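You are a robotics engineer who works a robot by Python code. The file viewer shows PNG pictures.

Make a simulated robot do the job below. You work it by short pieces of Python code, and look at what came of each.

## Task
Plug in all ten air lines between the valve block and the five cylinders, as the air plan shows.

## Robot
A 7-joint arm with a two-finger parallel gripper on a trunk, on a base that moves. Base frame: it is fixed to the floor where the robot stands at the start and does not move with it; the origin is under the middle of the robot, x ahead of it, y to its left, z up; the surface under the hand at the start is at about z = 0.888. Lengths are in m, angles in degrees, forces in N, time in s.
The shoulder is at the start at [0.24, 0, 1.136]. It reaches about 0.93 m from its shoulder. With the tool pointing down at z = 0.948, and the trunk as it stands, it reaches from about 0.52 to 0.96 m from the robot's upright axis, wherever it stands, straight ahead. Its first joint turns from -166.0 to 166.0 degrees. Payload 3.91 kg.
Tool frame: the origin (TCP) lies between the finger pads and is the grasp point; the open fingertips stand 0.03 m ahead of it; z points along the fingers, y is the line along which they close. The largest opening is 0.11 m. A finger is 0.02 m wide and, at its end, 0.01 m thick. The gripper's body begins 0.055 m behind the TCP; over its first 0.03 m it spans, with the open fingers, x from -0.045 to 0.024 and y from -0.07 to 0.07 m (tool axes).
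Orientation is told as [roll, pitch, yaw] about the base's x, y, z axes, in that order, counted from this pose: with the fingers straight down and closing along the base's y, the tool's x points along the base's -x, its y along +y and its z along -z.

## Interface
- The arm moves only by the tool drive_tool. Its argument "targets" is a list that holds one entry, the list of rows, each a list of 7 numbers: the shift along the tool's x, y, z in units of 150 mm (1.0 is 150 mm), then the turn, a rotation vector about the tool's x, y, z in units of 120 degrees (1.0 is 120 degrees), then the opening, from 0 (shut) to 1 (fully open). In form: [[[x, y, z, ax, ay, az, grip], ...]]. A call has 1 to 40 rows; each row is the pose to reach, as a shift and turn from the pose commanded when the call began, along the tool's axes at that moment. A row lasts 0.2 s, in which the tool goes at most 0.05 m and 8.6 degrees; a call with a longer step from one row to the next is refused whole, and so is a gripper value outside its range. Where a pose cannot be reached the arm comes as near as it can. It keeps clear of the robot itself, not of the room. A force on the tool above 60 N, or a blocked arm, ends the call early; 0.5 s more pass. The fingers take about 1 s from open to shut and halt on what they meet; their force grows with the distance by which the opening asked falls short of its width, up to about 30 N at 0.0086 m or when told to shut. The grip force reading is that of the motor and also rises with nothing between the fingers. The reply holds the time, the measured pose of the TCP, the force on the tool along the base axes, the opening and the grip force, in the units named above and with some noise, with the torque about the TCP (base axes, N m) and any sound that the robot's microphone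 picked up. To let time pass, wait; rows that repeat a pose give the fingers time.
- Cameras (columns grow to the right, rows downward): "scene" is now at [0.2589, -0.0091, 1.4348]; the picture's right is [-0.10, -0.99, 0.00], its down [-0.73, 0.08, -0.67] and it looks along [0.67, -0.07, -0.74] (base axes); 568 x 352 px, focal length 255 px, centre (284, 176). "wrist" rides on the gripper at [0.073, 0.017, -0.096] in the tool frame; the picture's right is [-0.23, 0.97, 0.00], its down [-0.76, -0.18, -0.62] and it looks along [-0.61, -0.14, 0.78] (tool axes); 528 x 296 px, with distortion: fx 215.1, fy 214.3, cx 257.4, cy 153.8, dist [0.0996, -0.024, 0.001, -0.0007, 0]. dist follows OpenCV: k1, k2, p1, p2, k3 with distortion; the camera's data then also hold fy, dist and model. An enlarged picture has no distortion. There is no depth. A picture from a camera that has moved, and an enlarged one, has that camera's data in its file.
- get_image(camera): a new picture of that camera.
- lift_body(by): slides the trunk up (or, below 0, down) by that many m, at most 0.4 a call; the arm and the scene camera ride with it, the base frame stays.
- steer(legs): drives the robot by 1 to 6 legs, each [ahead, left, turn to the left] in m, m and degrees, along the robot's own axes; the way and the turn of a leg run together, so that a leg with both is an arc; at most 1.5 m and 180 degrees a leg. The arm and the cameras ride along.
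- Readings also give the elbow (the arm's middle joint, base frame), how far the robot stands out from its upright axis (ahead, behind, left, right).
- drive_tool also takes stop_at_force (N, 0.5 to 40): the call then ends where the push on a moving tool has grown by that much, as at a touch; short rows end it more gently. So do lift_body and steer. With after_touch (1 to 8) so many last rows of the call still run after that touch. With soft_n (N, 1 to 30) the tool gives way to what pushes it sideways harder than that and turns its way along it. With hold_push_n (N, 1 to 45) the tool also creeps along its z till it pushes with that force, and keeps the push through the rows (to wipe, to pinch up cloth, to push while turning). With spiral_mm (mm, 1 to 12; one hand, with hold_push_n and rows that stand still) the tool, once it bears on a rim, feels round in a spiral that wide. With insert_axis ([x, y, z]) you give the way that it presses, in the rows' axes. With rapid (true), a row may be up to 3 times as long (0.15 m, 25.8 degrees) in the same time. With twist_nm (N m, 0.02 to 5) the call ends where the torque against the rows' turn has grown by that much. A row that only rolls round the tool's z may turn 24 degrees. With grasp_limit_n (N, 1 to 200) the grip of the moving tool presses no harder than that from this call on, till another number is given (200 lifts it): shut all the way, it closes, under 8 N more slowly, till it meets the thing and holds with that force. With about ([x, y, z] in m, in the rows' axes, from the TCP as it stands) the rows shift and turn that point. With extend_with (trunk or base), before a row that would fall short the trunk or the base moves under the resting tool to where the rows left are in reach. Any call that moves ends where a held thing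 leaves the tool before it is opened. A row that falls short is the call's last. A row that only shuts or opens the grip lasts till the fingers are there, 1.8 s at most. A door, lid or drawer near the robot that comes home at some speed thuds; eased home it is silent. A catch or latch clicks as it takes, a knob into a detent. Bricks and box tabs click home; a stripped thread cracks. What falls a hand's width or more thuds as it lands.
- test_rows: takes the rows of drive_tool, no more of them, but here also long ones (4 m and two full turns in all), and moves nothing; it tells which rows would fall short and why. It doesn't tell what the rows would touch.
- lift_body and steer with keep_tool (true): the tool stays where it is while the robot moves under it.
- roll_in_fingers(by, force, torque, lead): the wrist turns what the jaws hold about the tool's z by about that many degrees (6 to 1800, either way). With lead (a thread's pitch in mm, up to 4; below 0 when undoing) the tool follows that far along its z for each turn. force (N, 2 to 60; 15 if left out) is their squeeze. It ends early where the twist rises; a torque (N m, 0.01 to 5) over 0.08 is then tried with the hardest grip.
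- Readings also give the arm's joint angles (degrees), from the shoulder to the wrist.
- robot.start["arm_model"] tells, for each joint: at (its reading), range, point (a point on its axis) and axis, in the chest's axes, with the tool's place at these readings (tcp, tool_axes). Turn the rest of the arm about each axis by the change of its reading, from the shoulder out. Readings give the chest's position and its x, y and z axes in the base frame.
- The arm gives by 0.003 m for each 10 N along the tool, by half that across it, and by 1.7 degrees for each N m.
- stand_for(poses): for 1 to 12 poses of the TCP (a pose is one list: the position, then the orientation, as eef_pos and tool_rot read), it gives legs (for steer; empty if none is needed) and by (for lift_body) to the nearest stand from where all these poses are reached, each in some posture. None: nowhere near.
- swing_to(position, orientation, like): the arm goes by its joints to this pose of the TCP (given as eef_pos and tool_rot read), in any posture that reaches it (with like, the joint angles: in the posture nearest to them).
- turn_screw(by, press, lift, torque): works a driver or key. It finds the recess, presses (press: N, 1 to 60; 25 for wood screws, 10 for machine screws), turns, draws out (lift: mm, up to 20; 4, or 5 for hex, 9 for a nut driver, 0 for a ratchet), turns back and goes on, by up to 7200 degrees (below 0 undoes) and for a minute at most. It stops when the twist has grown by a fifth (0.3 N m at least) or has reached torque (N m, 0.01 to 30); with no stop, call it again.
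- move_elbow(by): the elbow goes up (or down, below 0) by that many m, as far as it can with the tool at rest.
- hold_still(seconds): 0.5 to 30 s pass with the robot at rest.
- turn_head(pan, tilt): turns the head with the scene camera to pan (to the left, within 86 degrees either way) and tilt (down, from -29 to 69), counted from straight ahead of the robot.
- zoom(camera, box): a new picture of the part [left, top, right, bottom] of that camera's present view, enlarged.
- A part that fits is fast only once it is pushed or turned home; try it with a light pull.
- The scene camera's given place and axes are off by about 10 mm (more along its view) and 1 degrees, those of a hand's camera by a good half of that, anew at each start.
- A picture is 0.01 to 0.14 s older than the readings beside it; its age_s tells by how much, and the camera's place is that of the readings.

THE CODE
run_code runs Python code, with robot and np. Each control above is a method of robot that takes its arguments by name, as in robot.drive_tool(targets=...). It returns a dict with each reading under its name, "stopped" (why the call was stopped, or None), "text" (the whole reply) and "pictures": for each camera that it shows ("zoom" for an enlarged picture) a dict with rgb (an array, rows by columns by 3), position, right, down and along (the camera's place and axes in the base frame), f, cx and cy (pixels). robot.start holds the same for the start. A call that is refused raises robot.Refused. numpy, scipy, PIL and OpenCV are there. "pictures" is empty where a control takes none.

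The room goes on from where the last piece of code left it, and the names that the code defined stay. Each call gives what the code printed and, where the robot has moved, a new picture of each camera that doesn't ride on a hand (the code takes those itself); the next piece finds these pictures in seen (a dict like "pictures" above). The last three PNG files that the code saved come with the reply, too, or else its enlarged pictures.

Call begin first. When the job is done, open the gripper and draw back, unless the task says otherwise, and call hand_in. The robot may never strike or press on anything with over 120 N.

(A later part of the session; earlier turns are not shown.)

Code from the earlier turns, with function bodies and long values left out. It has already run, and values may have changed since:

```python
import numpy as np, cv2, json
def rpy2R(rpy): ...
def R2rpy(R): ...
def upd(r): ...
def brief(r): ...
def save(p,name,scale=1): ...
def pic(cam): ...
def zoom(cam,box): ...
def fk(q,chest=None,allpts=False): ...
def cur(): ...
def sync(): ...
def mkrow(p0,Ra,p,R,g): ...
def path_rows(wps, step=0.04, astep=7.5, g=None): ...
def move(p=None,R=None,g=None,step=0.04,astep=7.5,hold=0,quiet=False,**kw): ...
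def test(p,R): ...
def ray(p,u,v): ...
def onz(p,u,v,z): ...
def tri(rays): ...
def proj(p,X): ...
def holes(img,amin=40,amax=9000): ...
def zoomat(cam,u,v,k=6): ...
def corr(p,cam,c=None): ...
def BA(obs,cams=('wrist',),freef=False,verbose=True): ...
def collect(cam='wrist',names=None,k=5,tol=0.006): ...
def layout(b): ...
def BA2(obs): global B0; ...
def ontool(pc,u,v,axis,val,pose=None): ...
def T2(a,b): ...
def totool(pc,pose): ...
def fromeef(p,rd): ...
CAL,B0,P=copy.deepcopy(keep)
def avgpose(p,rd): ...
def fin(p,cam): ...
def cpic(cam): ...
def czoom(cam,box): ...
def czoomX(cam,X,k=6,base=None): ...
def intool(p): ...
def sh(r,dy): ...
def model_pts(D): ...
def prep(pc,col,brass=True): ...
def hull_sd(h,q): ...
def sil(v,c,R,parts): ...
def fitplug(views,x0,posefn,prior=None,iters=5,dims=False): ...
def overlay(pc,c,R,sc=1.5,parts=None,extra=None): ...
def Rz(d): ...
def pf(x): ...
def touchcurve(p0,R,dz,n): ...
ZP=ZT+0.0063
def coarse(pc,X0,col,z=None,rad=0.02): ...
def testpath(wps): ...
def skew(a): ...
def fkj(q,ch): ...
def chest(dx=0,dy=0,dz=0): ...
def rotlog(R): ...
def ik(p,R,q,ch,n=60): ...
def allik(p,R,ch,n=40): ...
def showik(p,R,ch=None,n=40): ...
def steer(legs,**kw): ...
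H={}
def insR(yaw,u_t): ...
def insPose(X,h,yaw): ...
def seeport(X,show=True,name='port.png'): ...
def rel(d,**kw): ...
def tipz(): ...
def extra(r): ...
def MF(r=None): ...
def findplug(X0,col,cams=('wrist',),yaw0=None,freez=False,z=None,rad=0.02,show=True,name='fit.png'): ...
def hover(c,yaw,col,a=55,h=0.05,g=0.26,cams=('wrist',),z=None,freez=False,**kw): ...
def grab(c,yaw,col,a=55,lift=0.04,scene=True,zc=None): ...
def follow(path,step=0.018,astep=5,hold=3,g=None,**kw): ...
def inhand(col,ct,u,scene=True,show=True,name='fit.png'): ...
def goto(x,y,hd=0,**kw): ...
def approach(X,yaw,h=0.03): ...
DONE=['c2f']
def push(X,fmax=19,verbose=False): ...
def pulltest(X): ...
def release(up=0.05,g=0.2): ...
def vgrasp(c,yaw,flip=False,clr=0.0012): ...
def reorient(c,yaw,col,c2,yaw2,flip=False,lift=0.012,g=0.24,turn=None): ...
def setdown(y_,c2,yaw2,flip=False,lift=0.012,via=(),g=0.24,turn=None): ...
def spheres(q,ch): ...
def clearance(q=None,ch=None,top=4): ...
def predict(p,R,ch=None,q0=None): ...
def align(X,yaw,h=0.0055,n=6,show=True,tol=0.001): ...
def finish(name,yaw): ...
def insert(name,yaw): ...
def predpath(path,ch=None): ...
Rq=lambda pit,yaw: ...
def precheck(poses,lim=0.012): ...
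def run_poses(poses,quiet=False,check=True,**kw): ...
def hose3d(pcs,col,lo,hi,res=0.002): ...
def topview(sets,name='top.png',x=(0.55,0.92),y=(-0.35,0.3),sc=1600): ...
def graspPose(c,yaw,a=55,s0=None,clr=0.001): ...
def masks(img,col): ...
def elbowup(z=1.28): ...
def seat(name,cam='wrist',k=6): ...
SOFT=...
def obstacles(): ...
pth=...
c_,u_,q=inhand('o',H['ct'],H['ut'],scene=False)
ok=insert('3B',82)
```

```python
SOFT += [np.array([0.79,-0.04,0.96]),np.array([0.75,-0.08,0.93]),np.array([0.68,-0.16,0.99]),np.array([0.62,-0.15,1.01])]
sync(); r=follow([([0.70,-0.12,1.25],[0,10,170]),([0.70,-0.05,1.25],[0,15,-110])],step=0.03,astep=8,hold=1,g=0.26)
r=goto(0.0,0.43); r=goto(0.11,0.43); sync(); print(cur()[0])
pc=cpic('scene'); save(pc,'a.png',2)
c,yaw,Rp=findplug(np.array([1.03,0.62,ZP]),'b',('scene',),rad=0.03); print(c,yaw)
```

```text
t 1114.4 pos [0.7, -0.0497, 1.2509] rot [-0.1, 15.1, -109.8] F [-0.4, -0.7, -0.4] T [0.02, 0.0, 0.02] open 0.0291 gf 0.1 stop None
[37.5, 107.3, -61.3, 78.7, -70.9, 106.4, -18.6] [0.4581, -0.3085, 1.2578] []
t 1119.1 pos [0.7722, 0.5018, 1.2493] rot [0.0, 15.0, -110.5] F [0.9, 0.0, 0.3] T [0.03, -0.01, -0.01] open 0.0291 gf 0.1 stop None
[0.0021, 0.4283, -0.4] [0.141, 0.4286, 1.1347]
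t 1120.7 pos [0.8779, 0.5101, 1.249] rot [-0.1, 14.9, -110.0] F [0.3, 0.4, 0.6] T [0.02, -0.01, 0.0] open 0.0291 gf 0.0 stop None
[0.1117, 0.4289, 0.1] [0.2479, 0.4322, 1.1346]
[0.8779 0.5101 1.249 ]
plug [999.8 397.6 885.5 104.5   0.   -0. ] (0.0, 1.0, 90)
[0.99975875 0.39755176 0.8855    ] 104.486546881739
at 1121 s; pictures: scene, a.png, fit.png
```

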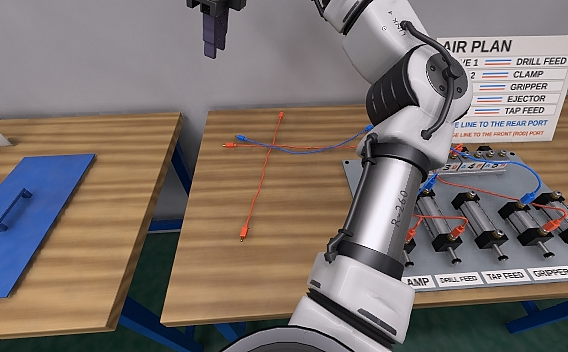

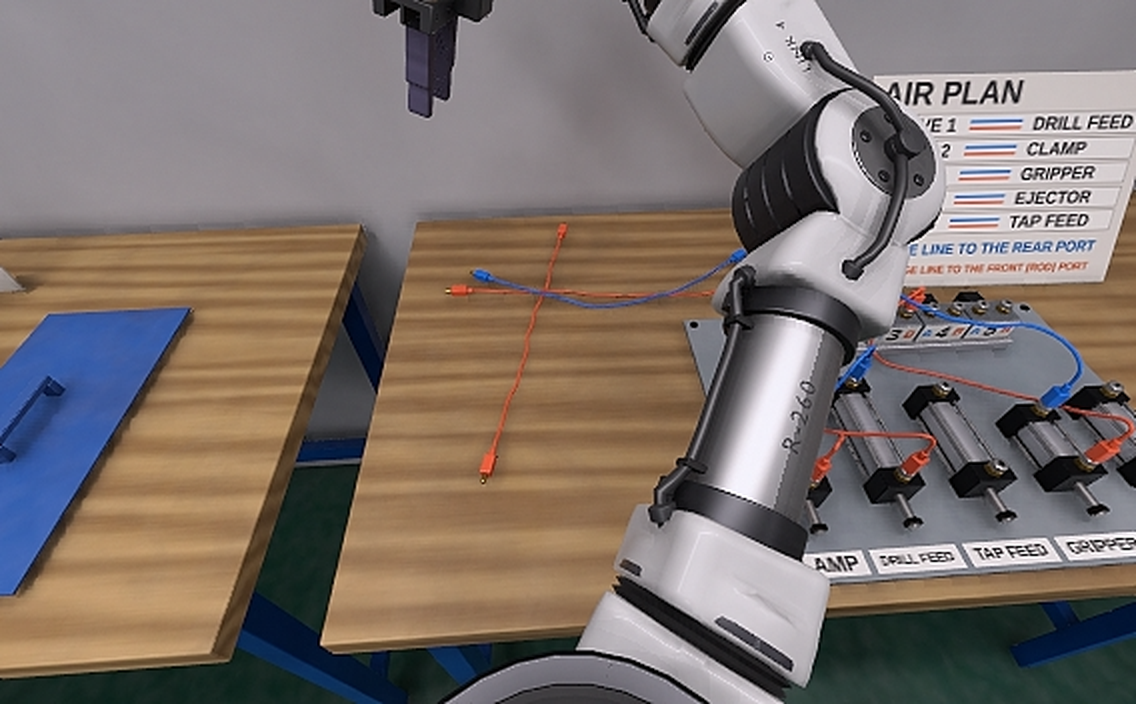

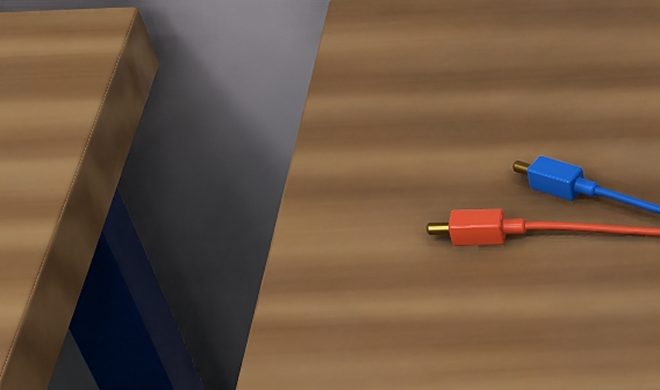

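```python
X=onz(pc,240.5,137.5,ZP); print(X, onz(pc,230,145.5,ZP), onz(pc,244,232,ZP), onz(pc,281,115.5,ZP))
c,yaw,Rp=findplug(X,'b',('scene',)); print(c,yaw)
p,R,ct,u=graspPose(c,yaw)
predpath([([0.95,0.52,1.12],[0,35,yaw-180]),(p+[0,0,0.05],R),(p,R)])
```

```text
[1.03565795 0.51766766 0.8855    ] [0.99937743 0.54993639 0.8855    ] [0.68632678 0.50098773 0.8855    ] [1.14440846 0.37577057 0.8855    ]
plug [1034.1  515.9  885.1   58.5   -0.     1.3] (0.06, 1.0, 210)
[1.0340904  0.51588895 0.88506141] 58.45513153647818
  predict True [ 43.  89. -66.  89. -84.  80. -12.] [0.63 0.21 1.14] [(('elbow', 'arcs'), 0.064), (('upper', 'arcs'), 0.086), (('elbow', 'plugs'), 0.091), (('upper', 'plugs'), 0.111)]
  predict True [ 44.  66. -68.  80. -89.  58. -36.] [0.61 0.22 1.  ] [(('elbow', 'arcs'), -0.011), (('elbow', 'plugs'), -0.01), (('elbow', 'cyl'), 0.001), (('fore', 'arcs'), 0.02)]
  predict True [ 44.  61. -70.  78. -90.  56. -40.] [0.6  0.23 0.97] [(('elbow', 'cyl'), -0.01), (('elbow', 'plugs'), -0.004), (('elbow', 'arcs'), 0.004), (('elbow', 'table'), 0.014)]
at 1121 s; pictures: fit.png
```

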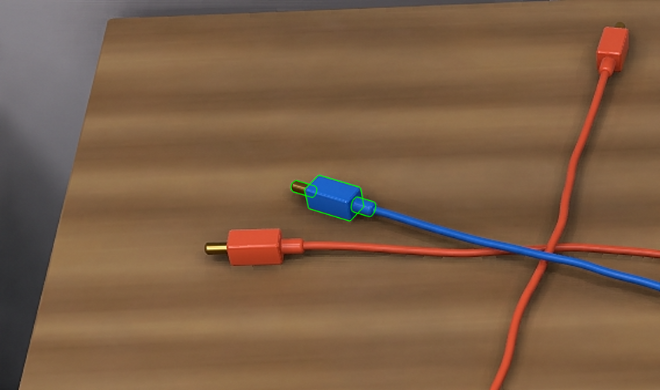

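```python
r=goto(0.11,0.55,keep_tool=True); sync(); elbowup(1.36)
predpath([([0.95,0.50,1.12],[0,35,yaw-180]),(p+[0,0,0.05],R),(p,R)])
```

```text
t 1123.8 pos [0.8777, 0.5097, 1.2493] rot [-0.1, 15.0, -110.1] F [0.0, -0.4, 0.4] T [0.02, 0.03, 0.03] open 0.0291 gf 0.0 stop None
[0.1068, 0.5553, 0.2] [0.2461, 0.5526, 1.1339]
elbow [55.4, 122.7, -80.0, 76.4, -49.3, 94.3, -40.0] [0.5457, 0.3233, 1.335]
  predict True [ 59. 106. -85.  84. -55.  67. -35.] [0.55 0.27 1.24] [(('elbow', 'arcs'), 0.181), (('upper', 'arcs'), 0.206), (('elbow', 'plugs'), 0.206), (('upper', 'plugs'), 0.23)]
  predict True [ 54.  81. -86.  72. -57.  52. -57.] [0.58 0.29 1.08] [(('elbow', 'arcs'), 0.067), (('fore', 'arcs'), 0.076), (('elbow', 'plugs'), 0.082), (('body', 'table'), 0.091)]
  predict True [ 54.  76. -88.  69. -58.  51. -61.] [0.58 0.29 1.05] [(('body', 'table'), 0.041), (('flange', 'table'), 0.058), (('fore', 'arcs'), 0.063), (('elbow', 'arcs'), 0.064)]
at 1125 s; pictures: scene
```

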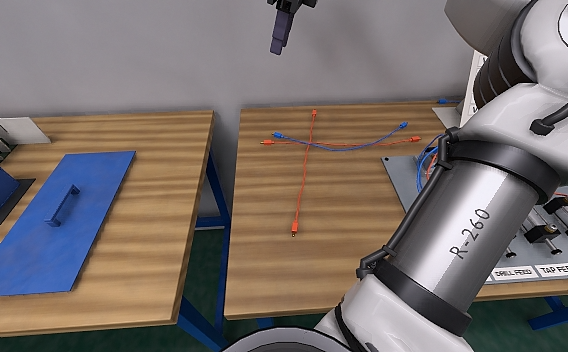

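```python
sync(); r=follow([([0.95,0.50,1.12],[0,35,yaw-180])],step=0.025,astep=7,hold=1)
elbowup(1.36)
predpath([(p+[0,0,0.05],R),(p,R)])
c,yaw=hover(c,yaw,'b',step=0.02); print(c,yaw,clearance())
save(cpic('wrist'),'c.png',2)
```

```text
t 1127.0 pos [0.9498, 0.4997, 1.121] rot [0.1, 35.1, -121.5] F [0.7, -0.2, -0.1] T [0.0, 0.03, 0.04] open 0.0291 gf 0.1 stop None
[58.4, 100.9, -79.2, 83.6, -61.9, 71.7, -32.4] [0.5564, 0.2704, 1.209] []
elbow [57.4, 123.4, -105.3, 83.5, -28.2, 55.7, -50.1] [0.5357, 0.3158, 1.3263]
  predict True [  53.   94. -105.   72.  -29.   43.  -70.] [0.59 0.29 1.15] [(('body', 'table'), 0.091), (('fore', 'arcs'), 0.104), (('flange', 'table'), 0.108), (('elbow', 'arcs'), 0.111)]
  predict True [  52.   89. -106.   69.  -31.   42.  -73.] [0.59 0.29 1.12] [(('body', 'table'), 0.041), (('flange', 'table'), 0.058), (('wrist', 'table'), 0.076), (('fore', 'arcs'), 0.078)]
t 1131.1 pos [1.0226, 0.5003, 0.9575] rot [-0.3, 55.0, -121.5] F [-0.1, -0.8, 0.2] T [0.01, -0.03, -0.01] open 0.0291 gf 0.1 stop None
[54.1, 88.9, -97.9, 72.3, -40.9, 46.1, -63.4] [0.585, 0.2809, 1.1238]
plug [1032.2  515.   885.1   59.5    0.     0. ] (0.045, 0.97, 201)
[1.03216082 0.514972   0.88505076] 59.46562865976705 [(('elbow', 'arcs'), 0.091), (('body', 'table'), 0.092), (('fore', 'arcs'), 0.094), (('flange', 'table'), 0.109)]
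at 1131 s; pictures: scene, fit.png, c.png
```

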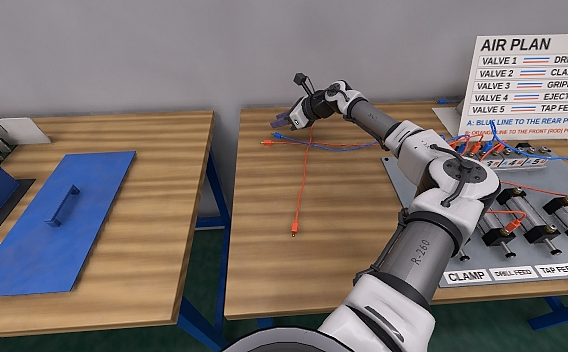

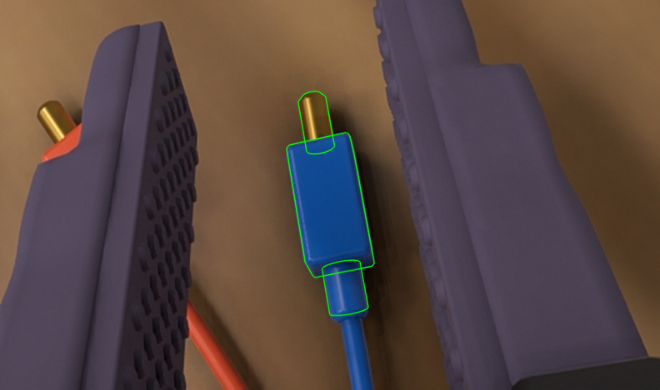

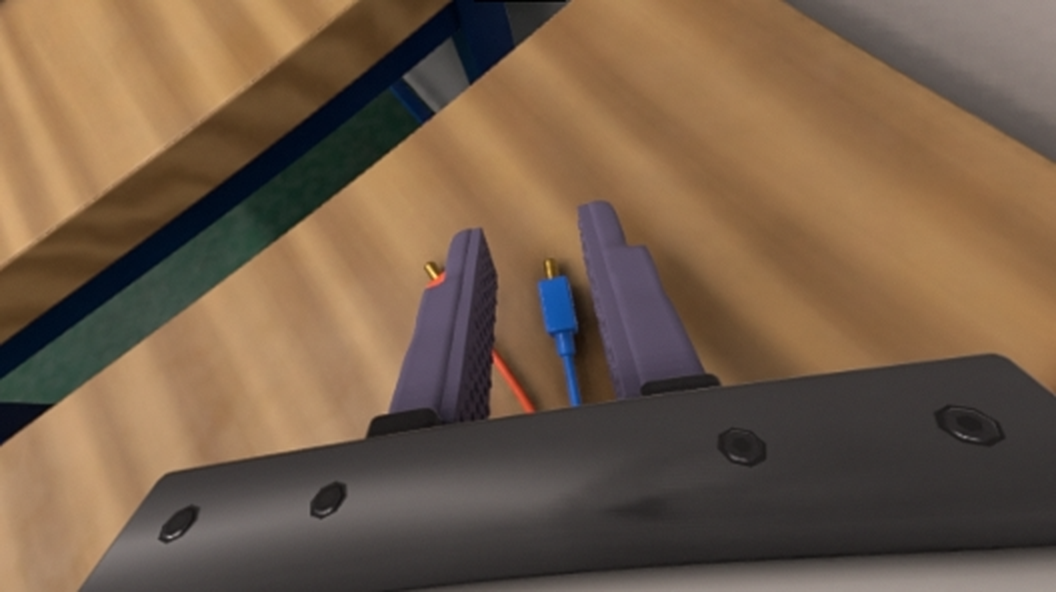

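```python
ok=grab(c,yaw,'b'); print(ok,H)
path=[([1.01,0.50,1.06],[0,20,-120]),([0.99,0.47,1.18],[0,-20,-100]),([0.97,0.45,1.30],[0,-50,-70]),([0.94,0.46,1.42],[0,-72,-35]),([0.90,0.50,1.50],[0,-85,0])]
predpath(path)
```

```text
t 1133.4 pos [1.0229, 0.5028, 0.9058] rot [0.7, 55.2, -120.0] F [0.1, -1.3, 1.4] T [0.0, 0.04, 0.02] open 0.029 gf 0.0 stop None
  at [-0.7  2.3  0.2]
t 1135.0 pos [1.0229, 0.503, 0.9058] rot [0.6, 55.2, -120.0] F [0.0, 0.3, -0.2] T [-0.01, -0.01, 0.0] open 0.0119 gf 30.1 stop None
t 1136.1 pos [1.0238, 0.5012, 0.9432] rot [0.7, 55.2, -120.0] F [1.2, 0.6, -0.3] T [0.02, 0.0, 0.01] open 0.0119 gf 29.8 stop None
  scene says [-4.8 -2.8 -3.1] (0.096, 0.81, 58)
inhand d [ 0.6  1.  -3.5] ang [ 0.1 -0.7 -1.7] (0.033, 0.95, 79)
True {'c': array([-0.00623251,  0.00102727,  0.02178643]), 'u': array([ 0.56294079, -0.02887396,  0.82599271]), 'col': 'b', 'ct': array([-0.00680565,  0.        ,  0.02532174]), 'ut': array([0.57357644, 0.        , 0.81915204])}
  predict True [  41.  113. -108.   63.  -47.   71.  -45.] [0.62 0.36 1.27] [(('body', 'table'), 0.222), (('upper', 'table'), 0.229), (('elbow', 'arcs'), 0.247), (('flange', 'table'), 0.26)]
  predict True [  20.  122. -122.   42.  -65.  104.  -69.] [0.65 0.47 1.31] [(('upper', 'table'), 0.243), (('body', 'table'), 0.342), (('elbow', 'table'), 0.352), (('cam', 'table'), 0.354)]
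  predict True [  33.  124.  -91.   65. -110.  110.  -90.] [0.62 0.42 1.33] [(('upper', 'table'), 0.25), (('elbow', 'arcs'), 0.339), (('upper', 'arcs'), 0.344), (('elbow', 'plugs'), 0.361)]
  predict True [  54.  124.  -67.   90. -125.   91. -110.] [0.54 0.34 1.35] [(('upper', 'table'), 0.296), (('elbow', 'arcs'), 0.307), (('upper', 'arcs'), 0.319), (('elbow', 'plugs'), 0.333)]
  predict True [  64.  114.  -47.   99. -119.   65. -131.] [0.51 0.28 1.3 ] [(('elbow', 'arcs'), 0.251), (('upper', 'arcs'), 0.268), (('upper', 'table'), 0.274), (('elbow', 'plugs'), 0.277)]
at 1136 s; pictures: scene, fit.png
```

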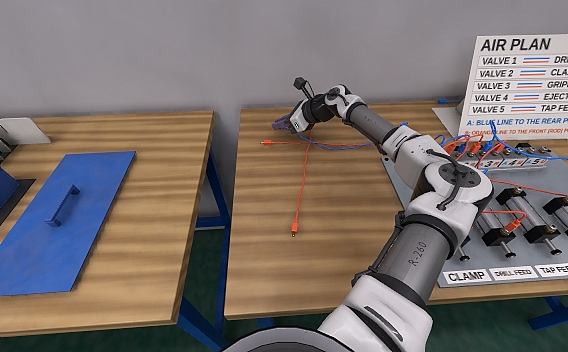

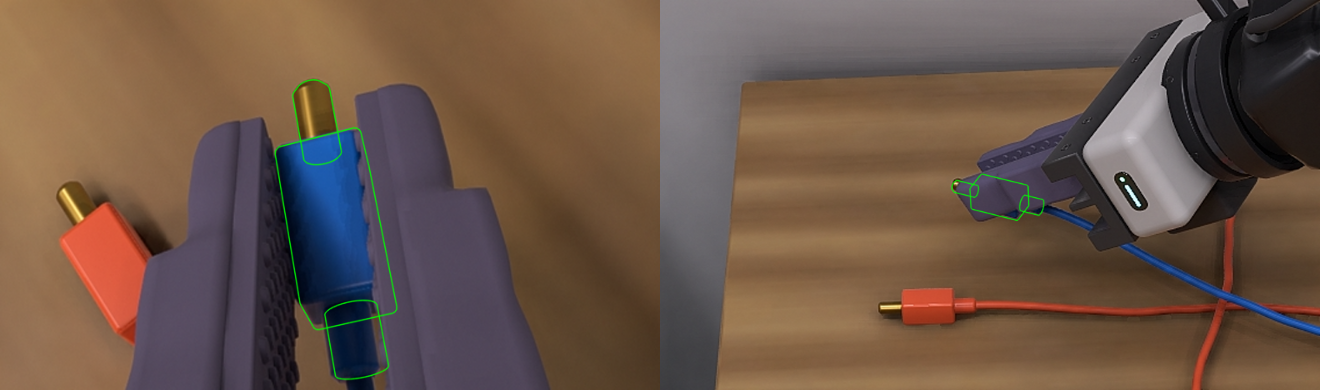

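```python
c_,u_,q=inhand('b',H['ct'],H['ut'],scene=False,show=False); H.update(c=c_,u=u_)
sync(); r=follow(path[:3],step=0.018,astep=6,hold=1)
save(cpic('scene'),'a.png',2)
r=follow(path[3:],step=0.015,astep=6,hold=3)
r=upd(robot.hold_still(seconds=1.5))
save(cpic('scene'),'b.png',2); save(cpic('wrist'),'c.png',2)
```

```text
inhand d [-1.1  0.7 -0.6] ang [ 0.2  0.9 -1.4] (0.028, 0.97, 79)
t 1141.3 pos [0.9708, 0.4508, 1.3011] rot [-0.7, -49.9, -69.5] F [-0.6, 0.0, 0.4] T [-0.01, 0.02, 0.0] open 0.0119 gf 30.0 stop None
[32.2, 123.8, -91.1, 64.4, -110.2, 110.5, -90.7] [0.6195, 0.4227, 1.3328] []
t 1145.7 pos [0.9015, 0.4989, 1.5018] rot [-1.6, -85.0, 2.0] F [0.0, -0.1, -0.9] T [0.0, 0.01, 0.05] open 0.0119 gf 29.8 stop None
[55.9, 106.8, -40.9, 98.4, -124.9, 73.7, -137.0] [0.5529, 0.285, 1.2644] []
at 1147 s; pictures: scene, a.png, b.png, c.png
```

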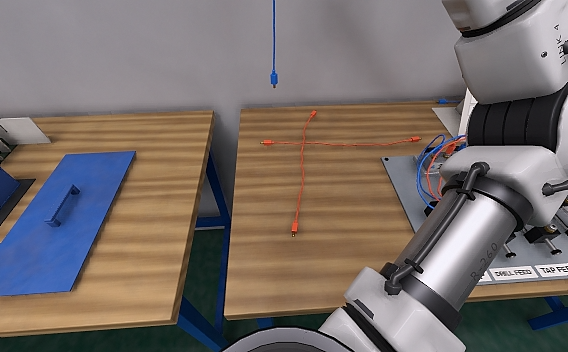

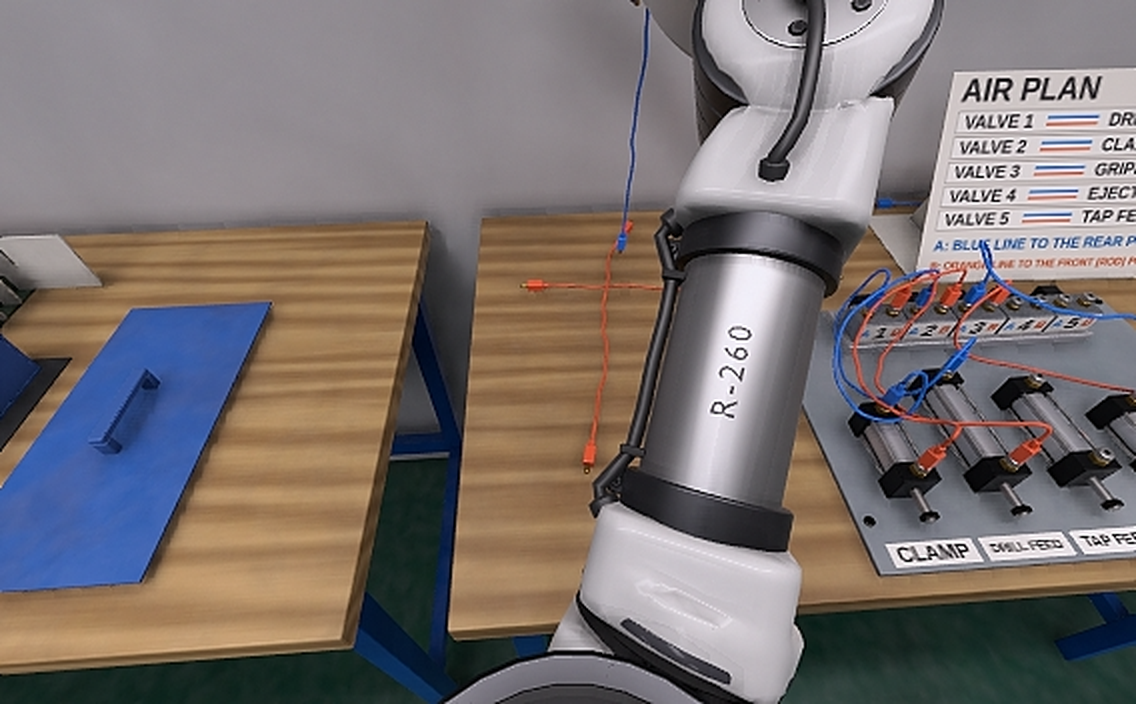

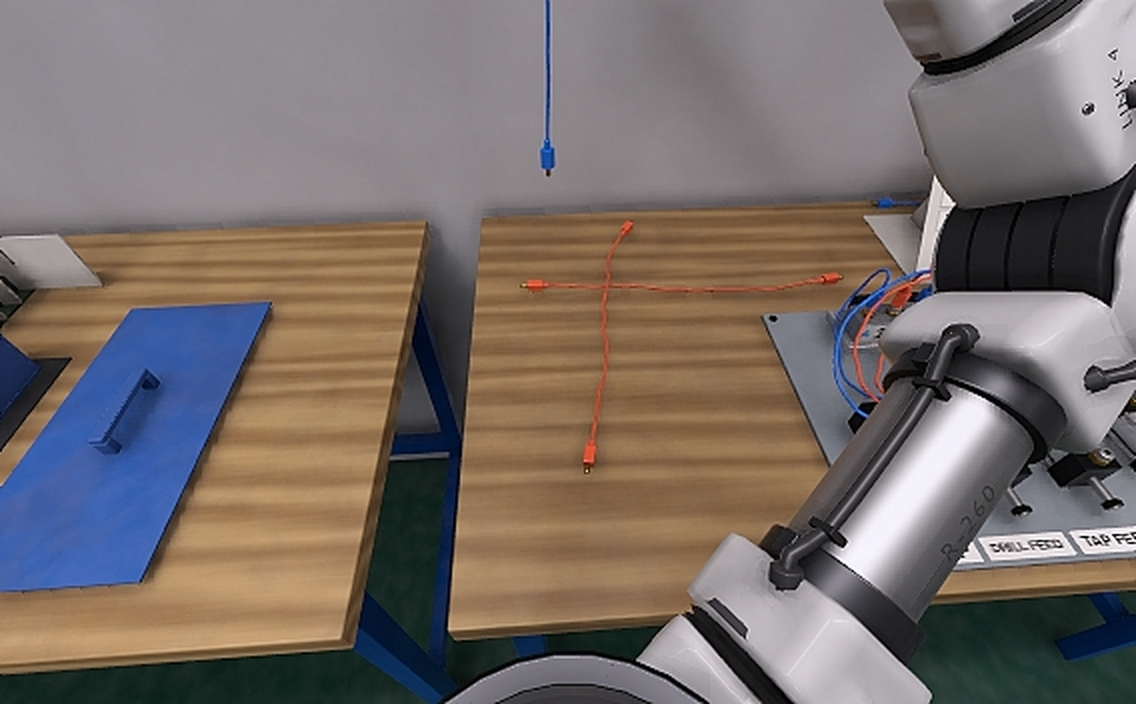

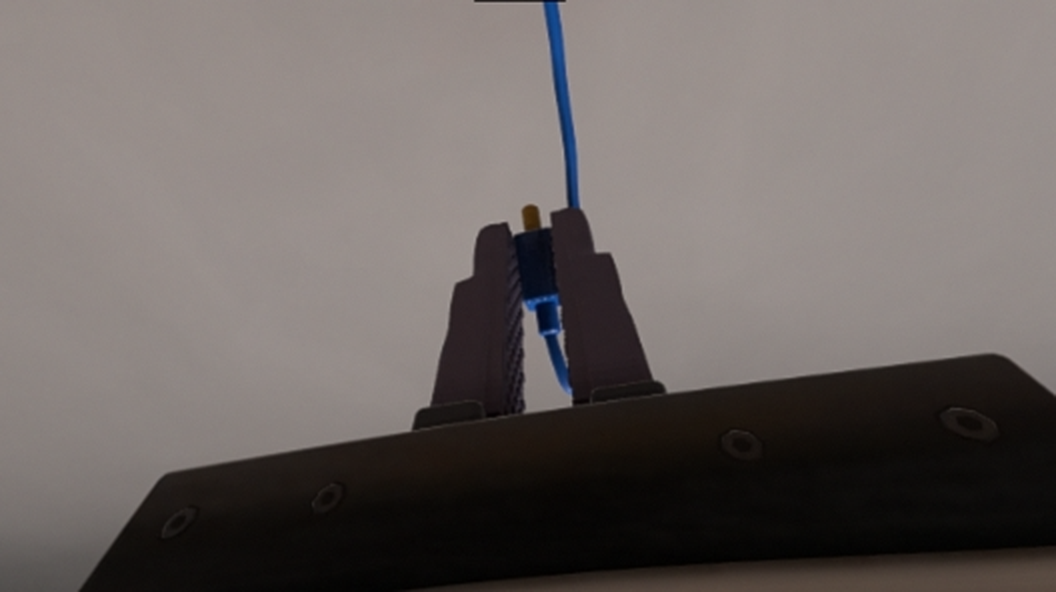

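```python
r=goto(-0.27,0.555); r=goto(-0.27,-0.43); sync()
r=goto(-0.16,-0.43); sync(); print(cur()[0])
path=[([0.63,-0.60,1.47],[0,-82,0]),([0.63,-0.73,1.41],[0,-75,0]),([0.63,-0.74,1.34],[0,-66,0])]
predpath(path)
save(cpic('scene'),'a.png',2)
```

```text
t 1149.6 pos [0.5262, 0.4944, 1.5027] rot [-1.5, -85.0, 1.4] F [-0.4, -0.8, 0.4] T [0.02, 0.01, 0.0] open 0.0119 gf 30.0 stop None
[-0.2662, 0.5557, -0.6] [-0.1281, 0.5534, 1.1343]
t 1157.8 pos [0.5184, -0.4846, 1.5017] rot [-1.6, -84.9, 1.6] F [-0.5, -0.1, -0.7] T [-0.03, -0.02, -0.01] open 0.0119 gf 30.3 stop None
[-0.2768, -0.426, -0.5] [-0.1354, -0.4257, 1.1347]
t 1159.6 pos [0.6369, -0.4827, 1.5026] rot [-1.5, -84.9, 1.8] F [-0.4, 0.5, 0.0] T [0.03, 0.02, 0.0] open 0.0119 gf 29.9 stop None
[-0.1552, -0.4278, -0.2] [-0.0179, -0.4299, 1.1348]
[ 0.6369 -0.4827  1.5026]
  predict True [  65.   98.  -37.   97. -118.   70. -150.] [ 0.25 -0.74  1.22] [(('cam', 'table'), 0.502), (('upper', 'cyl'), 0.516), (('body', 'card'), 0.533), (('cam', 'card'), 0.546)]
  predict True [  71.   92.  -36.   88. -108.   70. -169.] [ 0.22 -0.76  1.17] [(('cam', 'table'), 0.457), (('wrist', 'table'), 0.516), (('flange', 'table'), 0.521), (('upper', 'cyl'), 0.522)]
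  predict True [  73.   88.  -40.   91. -107.   75. -170.] [ 0.21 -0.77  1.15] [(('cam', 'table'), 0.408), (('body', 'table'), 0.464), (('flange', 'table'), 0.471), (('wrist', 'table'), 0.476)]
at 1160 s; pictures: scene, a.png
```

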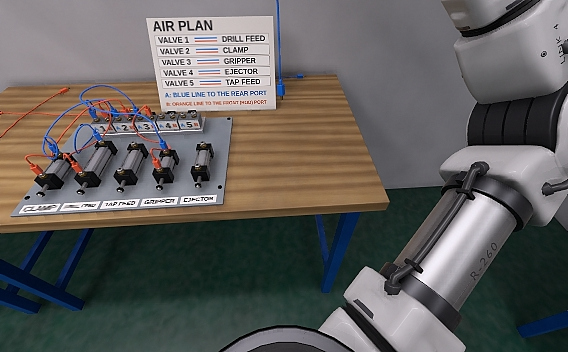

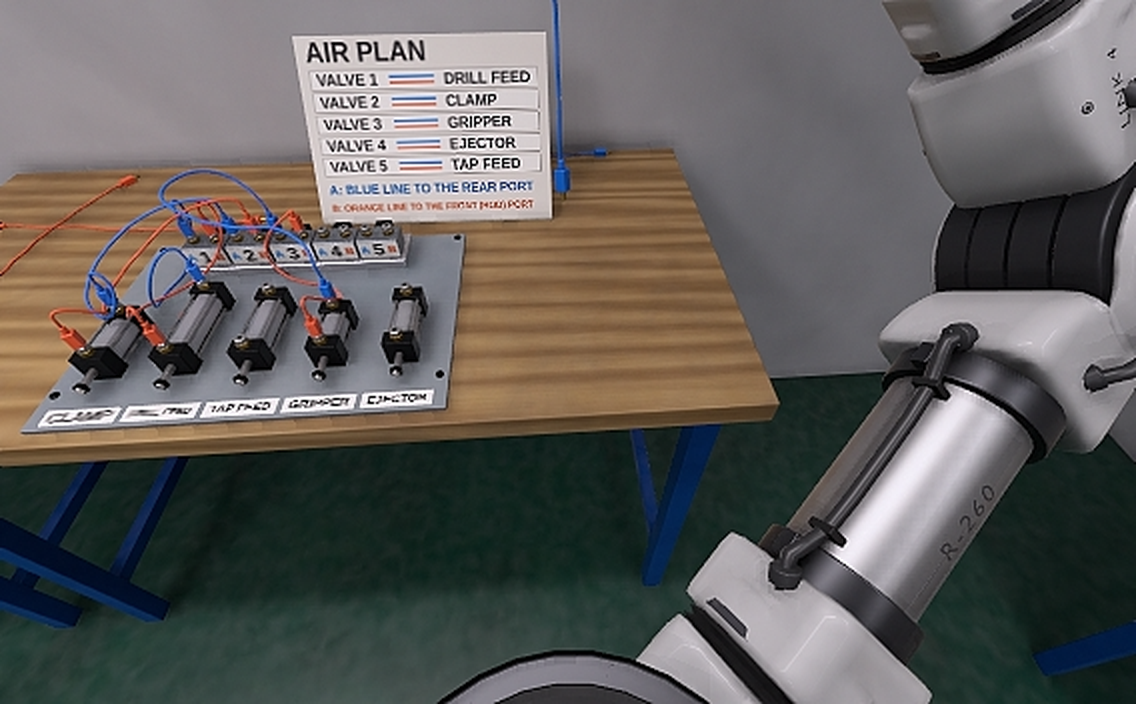

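```python
r=follow(path,step=0.02,astep=5,hold=2)
r=goto(-0.05,-0.43,keep_tool=True); sync(); elbowup(1.25)
r=upd(robot.hold_still(seconds=1.0)); sync()
save(cpic('scene'),'a.png',2)
gl=[([0.64,-0.65,1.285],[0,-61,0]),([0.65,-0.52,1.21],[0,-53,0]),([0.66,-0.38,1.125],[0,-43,0]),insPose(P['c5r'],0.06,0)]
predpath(gl)
r=follow(gl[:2],step=0.015,astep=4,hold=1)
save(cpic('scene'),'b.png',2)
```

```text
t 1167.2 pos [0.631, -0.7401, 1.3397] rot [0.3, -66.0, -0.4] F [0.4, -0.7, -0.3] T [0.01, 0.04, 0.0] open 0.0119 gf 30.1 stop None
[73.3, 88.0, -40.7, 90.8, -106.8, 74.6, -169.5] [0.2076, -0.7679, 1.1492] []
t 1170.2 pos [0.6298, -0.7414, 1.3398] rot [0.4, -65.9, -0.5] F [0.0, 0.3, -0.5] T [0.0, 0.05, -0.02] open 0.0119 gf 30.3 stop None
[-0.0537, -0.4325, 0.1] [0.0873, -0.4305, 1.132]
elbow [104.1, 104.5, -55.6, 104.6, -77.6, 52.9, -167.3] [0.1306, -0.7704, 1.2409]
  predict True [ 104.  110.  -60.  118.  -85.   50. -149.] [ 0.14 -0.76  1.27] [(('cam', 'table'), 0.365), (('body', 'table'), 0.415), (('flange', 'table'), 0.426), (('wrist', 'table'), 0.437)]
  predict True [  94.  120.  -66.  129.  -94.   51. -123.] [ 0.2  -0.74  1.33] [(('cam', 'table'), 0.309), (('body', 'table'), 0.348), (('cam', 'cyl'), 0.354), (('body', 'cyl'), 0.357)]
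  predict True [  66.  124.  -78.  130. -100.   62. -100.] [ 0.34 -0.69  1.34] [(('body', 'arcs'), 0.22), (('body', 'cyl'), 0.223), (('cam', 'cyl'), 0.224), (('cam', 'arcs'), 0.246)]
  predict True [  36.  121.  -95.  122. -104.   68.  -85.] [ 0.46 -0.58  1.32] [(('body', 'arcs'), 0.078), (('cam', 'arcs'), 0.106), (('body', 'plugs'), 0.11), (('box', 'arcs'), 0.124)]
t 1177.0 pos [0.6492, -0.5209, 1.2109] rot [0.3, -53.3, -0.3] F [0.0, 0.7, 0.2] T [0.03, 0.01, -0.03] open 0.0119 gf 29.9 stop None
[88.9, 109.8, -62.1, 129.3, -98.7, 62.3, -124.3] [0.2227, -0.7652, 1.2694] []
at 1177 s; pictures: scene, a.png, b.png
```

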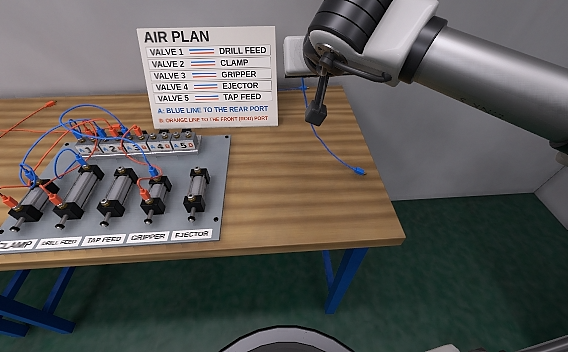

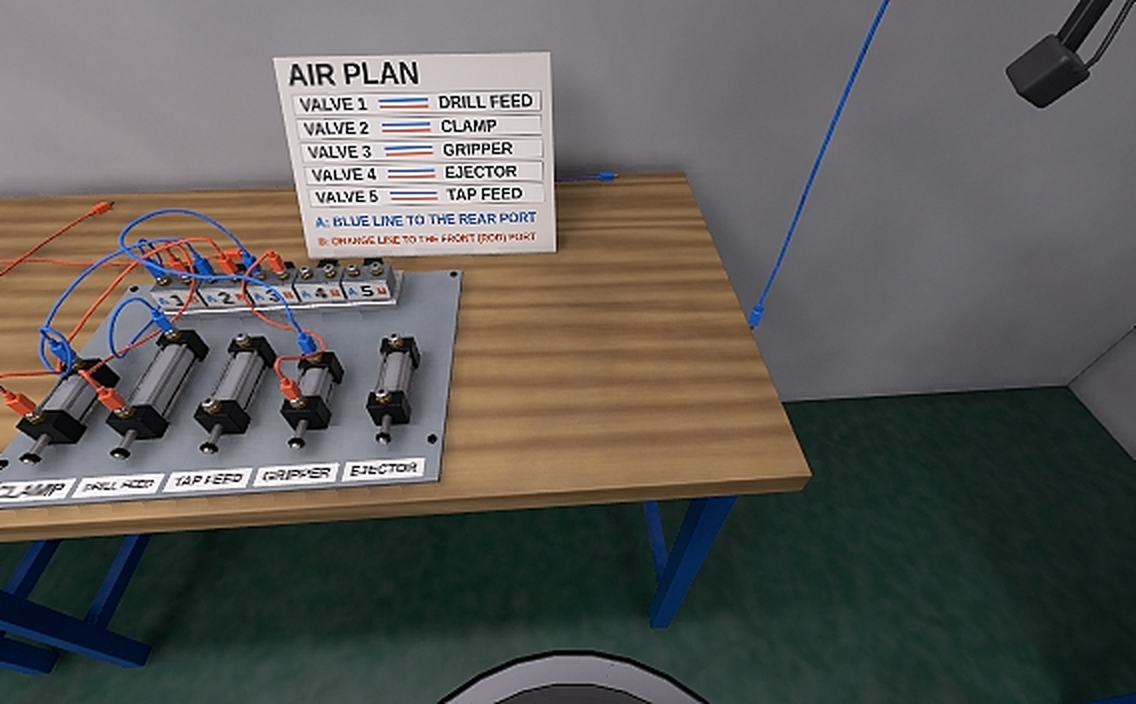

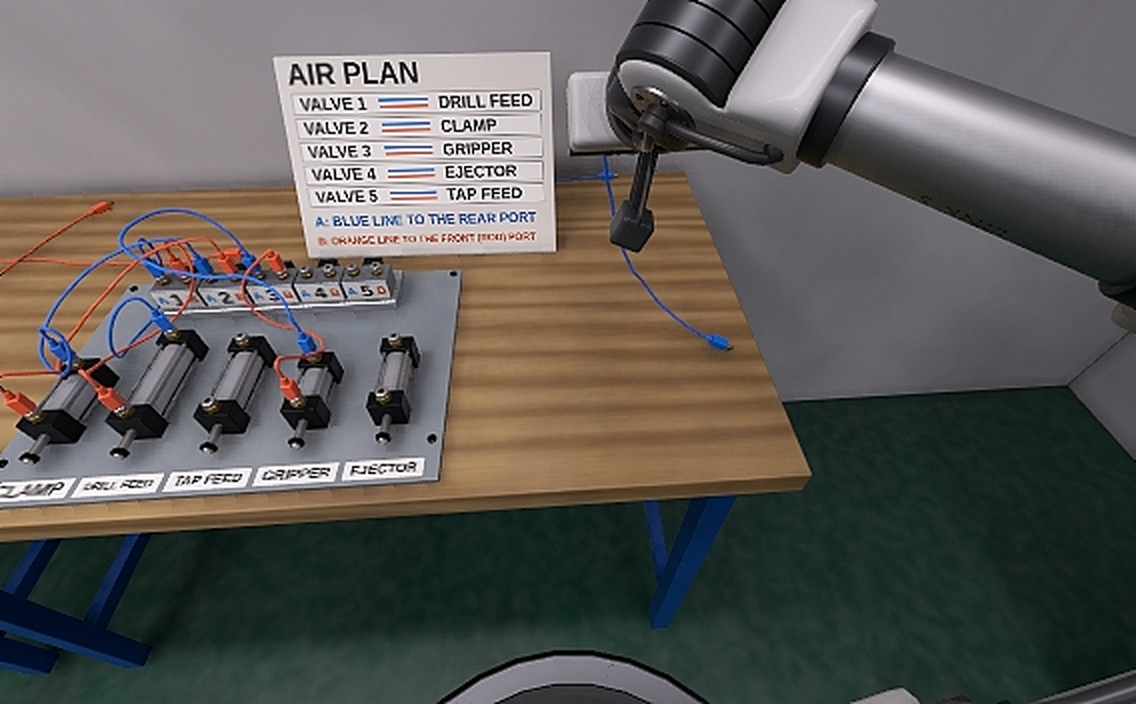

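```python
r=follow(gl[2:],step=0.015,astep=4,hold=2)
elbowup(1.28)
predpath([insPose(P['c5r'],-0.011,0)])
r=approach(P['c5r'],0)
c_,u_,q=inhand('b',H['ct'],H['ut'],scene=False); print(c_-H['c'],u_-H['u'])
o=seeport(P['c5r'])
save(cpic('scene'),'a.png',2)
```

```text
t 1182.1 pos [0.6672, -0.2467, 1.0439] rot [2.0, -36.1, -1.3] F [0.8, 0.9, 0.2] T [-0.02, 0.02, -0.01] open 0.0119 gf 30.5 stop None
[36.3, 106.0, -86.0, 122.2, -110.7, 82.0, -89.4] [0.4846, -0.6061, 1.233] []
elbow [36.5, 111.9, -89.3, 122.3, -108.0, 76.4, -87.3] [0.4758, -0.6, 1.2668]
  predict True [  34.  107.  -98.  124. -118.   74.  -82.] [ 0.49 -0.6   1.23] [(('body', 'arcs'), 0.027), (('body', 'plugs'), 0.053), (('body', 'cyl'), 0.062), (('cam', 'cyl'), 0.071)]
t 1184.2 pos [0.6663, -0.2461, 1.0133] rot [1.4, -36.1, -0.3] F [0.0, -0.7, -0.9] T [0.0, 0.0, -0.01] open 0.0119 gf 30.1 stop None
[35.4, 106.4, -91.6, 123.1, -113.8, 78.3, -86.7] [0.4899, -0.6018, 1.2331]
inhand d [-0.9  0.6 -0.5] ang [-0.2 -0.6 -1. ] (0.038, 0.99, 85)
[ 0.00011101 -0.00016364  0.00008203] [-0.02123137  0.00743837  0.01514959]
tip-port (along,lat,up) mm [-1.4  0.  30.2] elev 37
seen-port (along,lat) mm 0.0 -0.6 axes [11.8 18.6]
at 1184 s; pictures: scene, fit.png, port.png, a.png
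```

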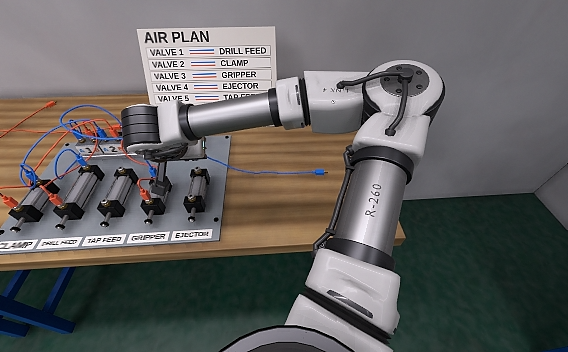

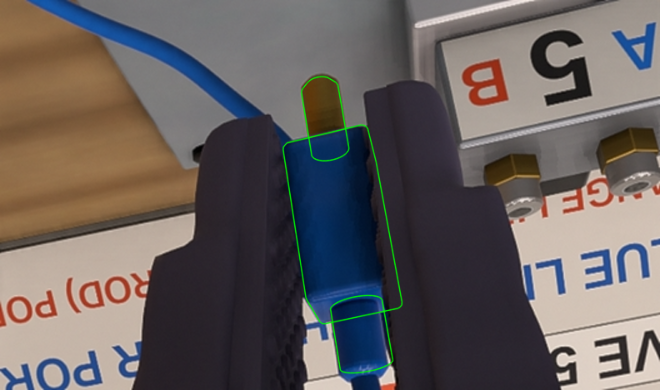

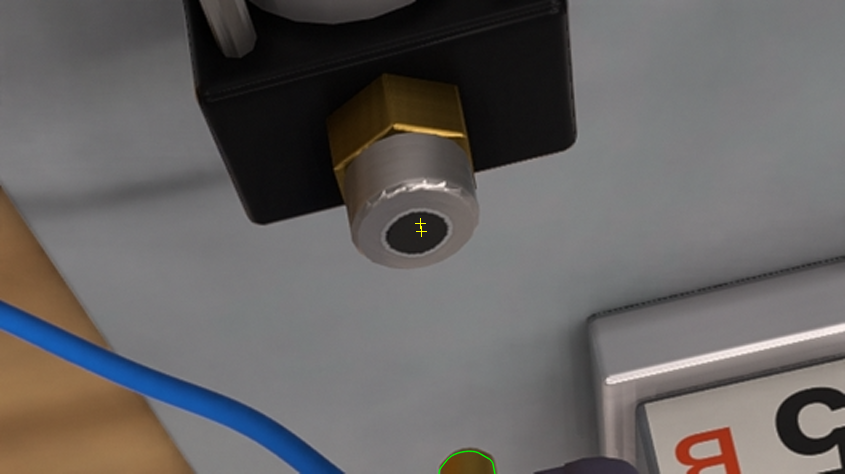

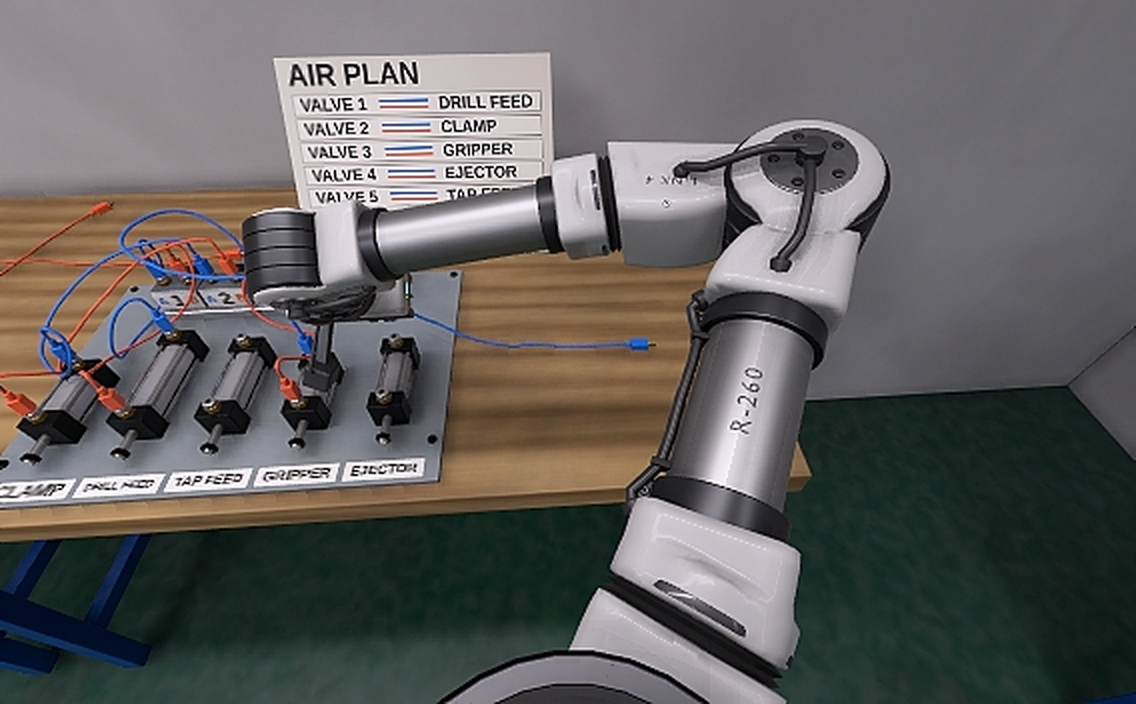

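```python
H.update(c=(c_+H['c'])/2,u=(u_+H['u'])/np.linalg.norm(u_+H['u']))
ok=insert('c5r',0); print(ok,DONE)
if ok:
    r=release()
    sync(); r=follow([([0.61,-0.30,1.16],[0,-15,0]),([0.64,-0.40,1.22],[0,10,-30])],step=0.025,astep=7,hold=2,g=0.26)
    pc=cpic('scene'); save(pc,'a.png',2)
```

```text
tip-port (along,lat,up) mm [-1.1  0.1 30.1] elev 37
seen-port (along,lat) mm 0.0 -0.6 axes [12.  18.6]
tip-port (along,lat,up) mm [ 1.  -0.8  5.8] elev 32
seen-port (along,lat) mm 0.6 -1.0 axes [10.4 19.4]
  err mm [-0.8 -0.2 -0.3] ang 0.16
   -10.4 [ 1.33 -0.67  9.17] ['heard: snap']
push [(2.8, -0.3), (2.3, 0.0), (-0.8, 0.2), (-2.6, 0.9), (-3.5, 2.8), (-6.0, 3.8), (-5.4, 5.3), (-6.7, 8.3), (-8.6, 10.3), (-10.4, 9.2), (-10.7, 12.4), (-10.6, 17.3), (-10.6, 21.0)] snap True F [-0.48 -0.01 21.03] tip [  0.7  -0.1 -10.6]
tip-port (along,lat,up) mm [  0.7   0.  -10.6] elev 25
hole not seen
pull True [-2.59  0.86 -4.95] moved 0.7 []
True ['c2f', '1A', 'c2r', '1B', 'c1f', 'c1r', '2A', '2B', 'c4r', '3A', 'c4f', '3B', 'c5r']
t 1205.3 pos [0.6243, -0.2479, 1.0445] rot [1.5, -34.6, -1.1] F [0.8, 1.0, 0.6] T [0.01, -0.02, 0.01] open 0.0217 gf 0.0 stop None
t 1208.3 pos [0.6389, -0.4015, 1.2187] rot [0.3, 10.0, -29.7] F [-0.2, -0.4, 0.1] T [0.01, -0.02, 0.01] open 0.0292 gf 0.0 stop None
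[47.6, 111.5, -67.4, 89.2, -56.6, 112.3, -96.1] [0.4325, -0.6526, 1.2764] []
at 1208 s; pictures: scene, port.png, a.png
```

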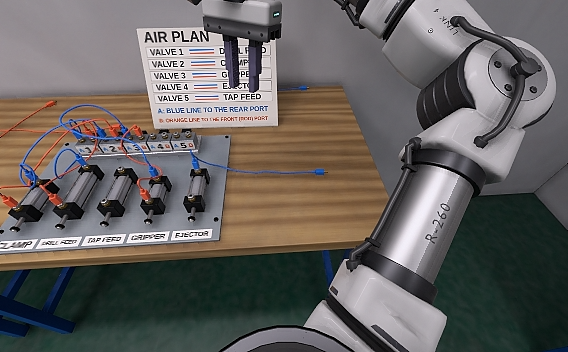

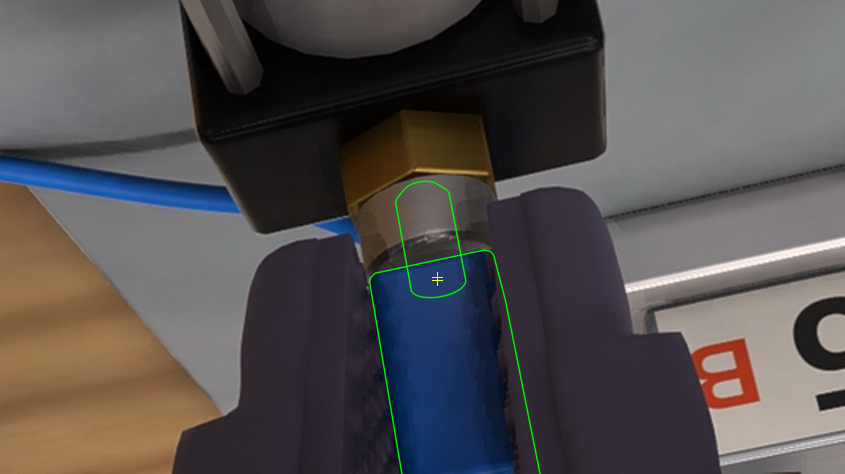

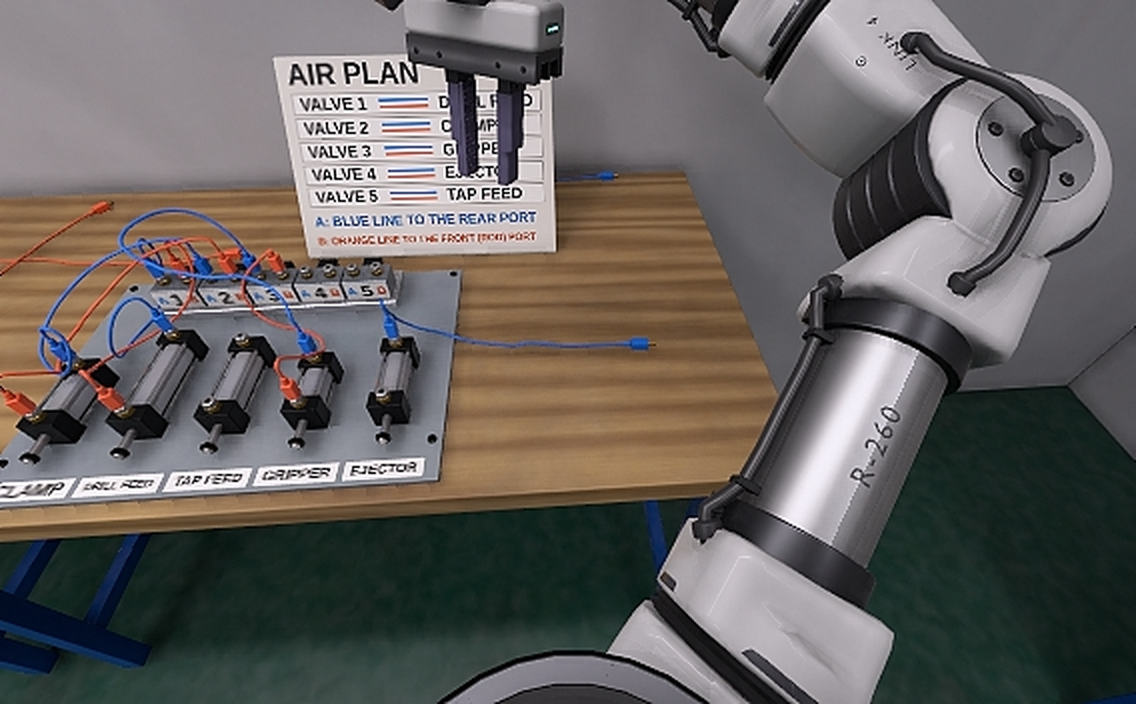

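```python
X=onz(pc,320,172,ZP); c,yaw,Rp=findplug(X,'b',('scene',)); print(c,yaw)
p,R,ct,u=graspPose(c,yaw)
x0,y0=c[0],c[1]
pth=[([x0-0.03,y0+0.11,1.22],[0,15,-60]),([x0,y0+0.05,1.2],[0,20,-150]),([x0,y0+0.03,1.15],[0,25,130]),([x0,y0+0.02,1.08],[0,40,95])]
predpath(pth+[(p+[0,0,0.05],R),(p,R)])
sync(); r=follow(pth,step=0.03,astep=8,hold=2,g=0.26)
elbowup(1.3)
c,yaw=hover(c,yaw,'b',step=0.02)
print(c,yaw,clearance())
```

```text
plug [ 697.4 -575.1  885.3  -96.2    0.     0.3] (0.035, 0.93, 215)
[ 0.69744442 -0.57510188  0.88529409] -96.16836882991794
  predict True [ 54. 112. -70.  82. -54. 109. -79.] [ 0.41 -0.68  1.28] [(('body', 'card'), 0.295), (('box', 'card'), 0.323), (('body', 'arcs'), 0.326), (('flange', 'card'), 0.334)]
  predict True [ 72. 122. -78.  95. -56.  77.  -1.] [ 0.31 -0.71  1.33] [(('cam', 'card'), 0.301), (('body', 'card'), 0.32), (('body', 'arcs'), 0.334), (('flange', 'card'), 0.353)]
  predict True [ 65. 124. -85. 103. -81.  87.  91.] [ 0.34 -0.68  1.34] [(('body', 'card'), 0.275), (('body', 'arcs'), 0.295), (('box', 'arcs'), 0.299), (('body', 'table'), 0.31)]
  predict True [  50.  123. -102.  101.  -89.  100.  130.] [ 0.41 -0.64  1.32] [(('wrist', 'arcs'), 0.221), (('body', 'card'), 0.227), (('body', 'table'), 0.23), (('flange', 'arcs'), 0.236)]
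  predict True [  36.  111. -121.   96.  -99.  106.  148.] [ 0.48 -0.61  1.24] [(('body', 'table'), 0.091), (('wrist', 'arcs'), 0.094), (('wrist', 'plugs'), 0.107), (('flange', 'table'), 0.108)]
  predict True [  34.  106. -124.   94. -101.  104.  151.] [ 0.49 -0.6   1.21] [(('body', 'table'), 0.041), (('flange', 'table'), 0.058), (('wrist', 'table'), 0.076), (('wrist', 'arcs'), 0.082)]
t 1215.9 pos [0.6973, -0.5543, 1.0804] rot [-0.4, 40.4, 94.6] F [0.0, 0.4, 0.5] T [0.0, -0.04, -0.03] open 0.0292 gf 0.1 stop None
[50.9, 115.3, -95.3, 101.4, -96.2, 107.5, 130.3] [0.4181, -0.6622, 1.284] []
t 1218.0 pos [0.6994, -0.5582, 0.9564] rot [0.4, 55.0, 84.1] F [0.3, 0.3, -0.4] T [0.0, -0.03, 0.02] open 0.0292 gf 0.0 stop None
[37.6, 107.9, -116.3, 95.5, -102.1, 110.4, 147.5] [0.4787, -0.6171, 1.2261]
plug [ 695.4 -574.2  885.1  -95.9   -0.6    0. ] (0.065, 1.0, 207)
[ 0.69540844 -0.57423664  0.88510212] -95.89298432378143 [(('body', 'table'), 0.092), (('wrist', 'arcs'), 0.094), (('wrist', 'plugs'), 0.107), (('flange', 'table'), 0.108)]
at 1218 s; pictures: scene, fit.png
```

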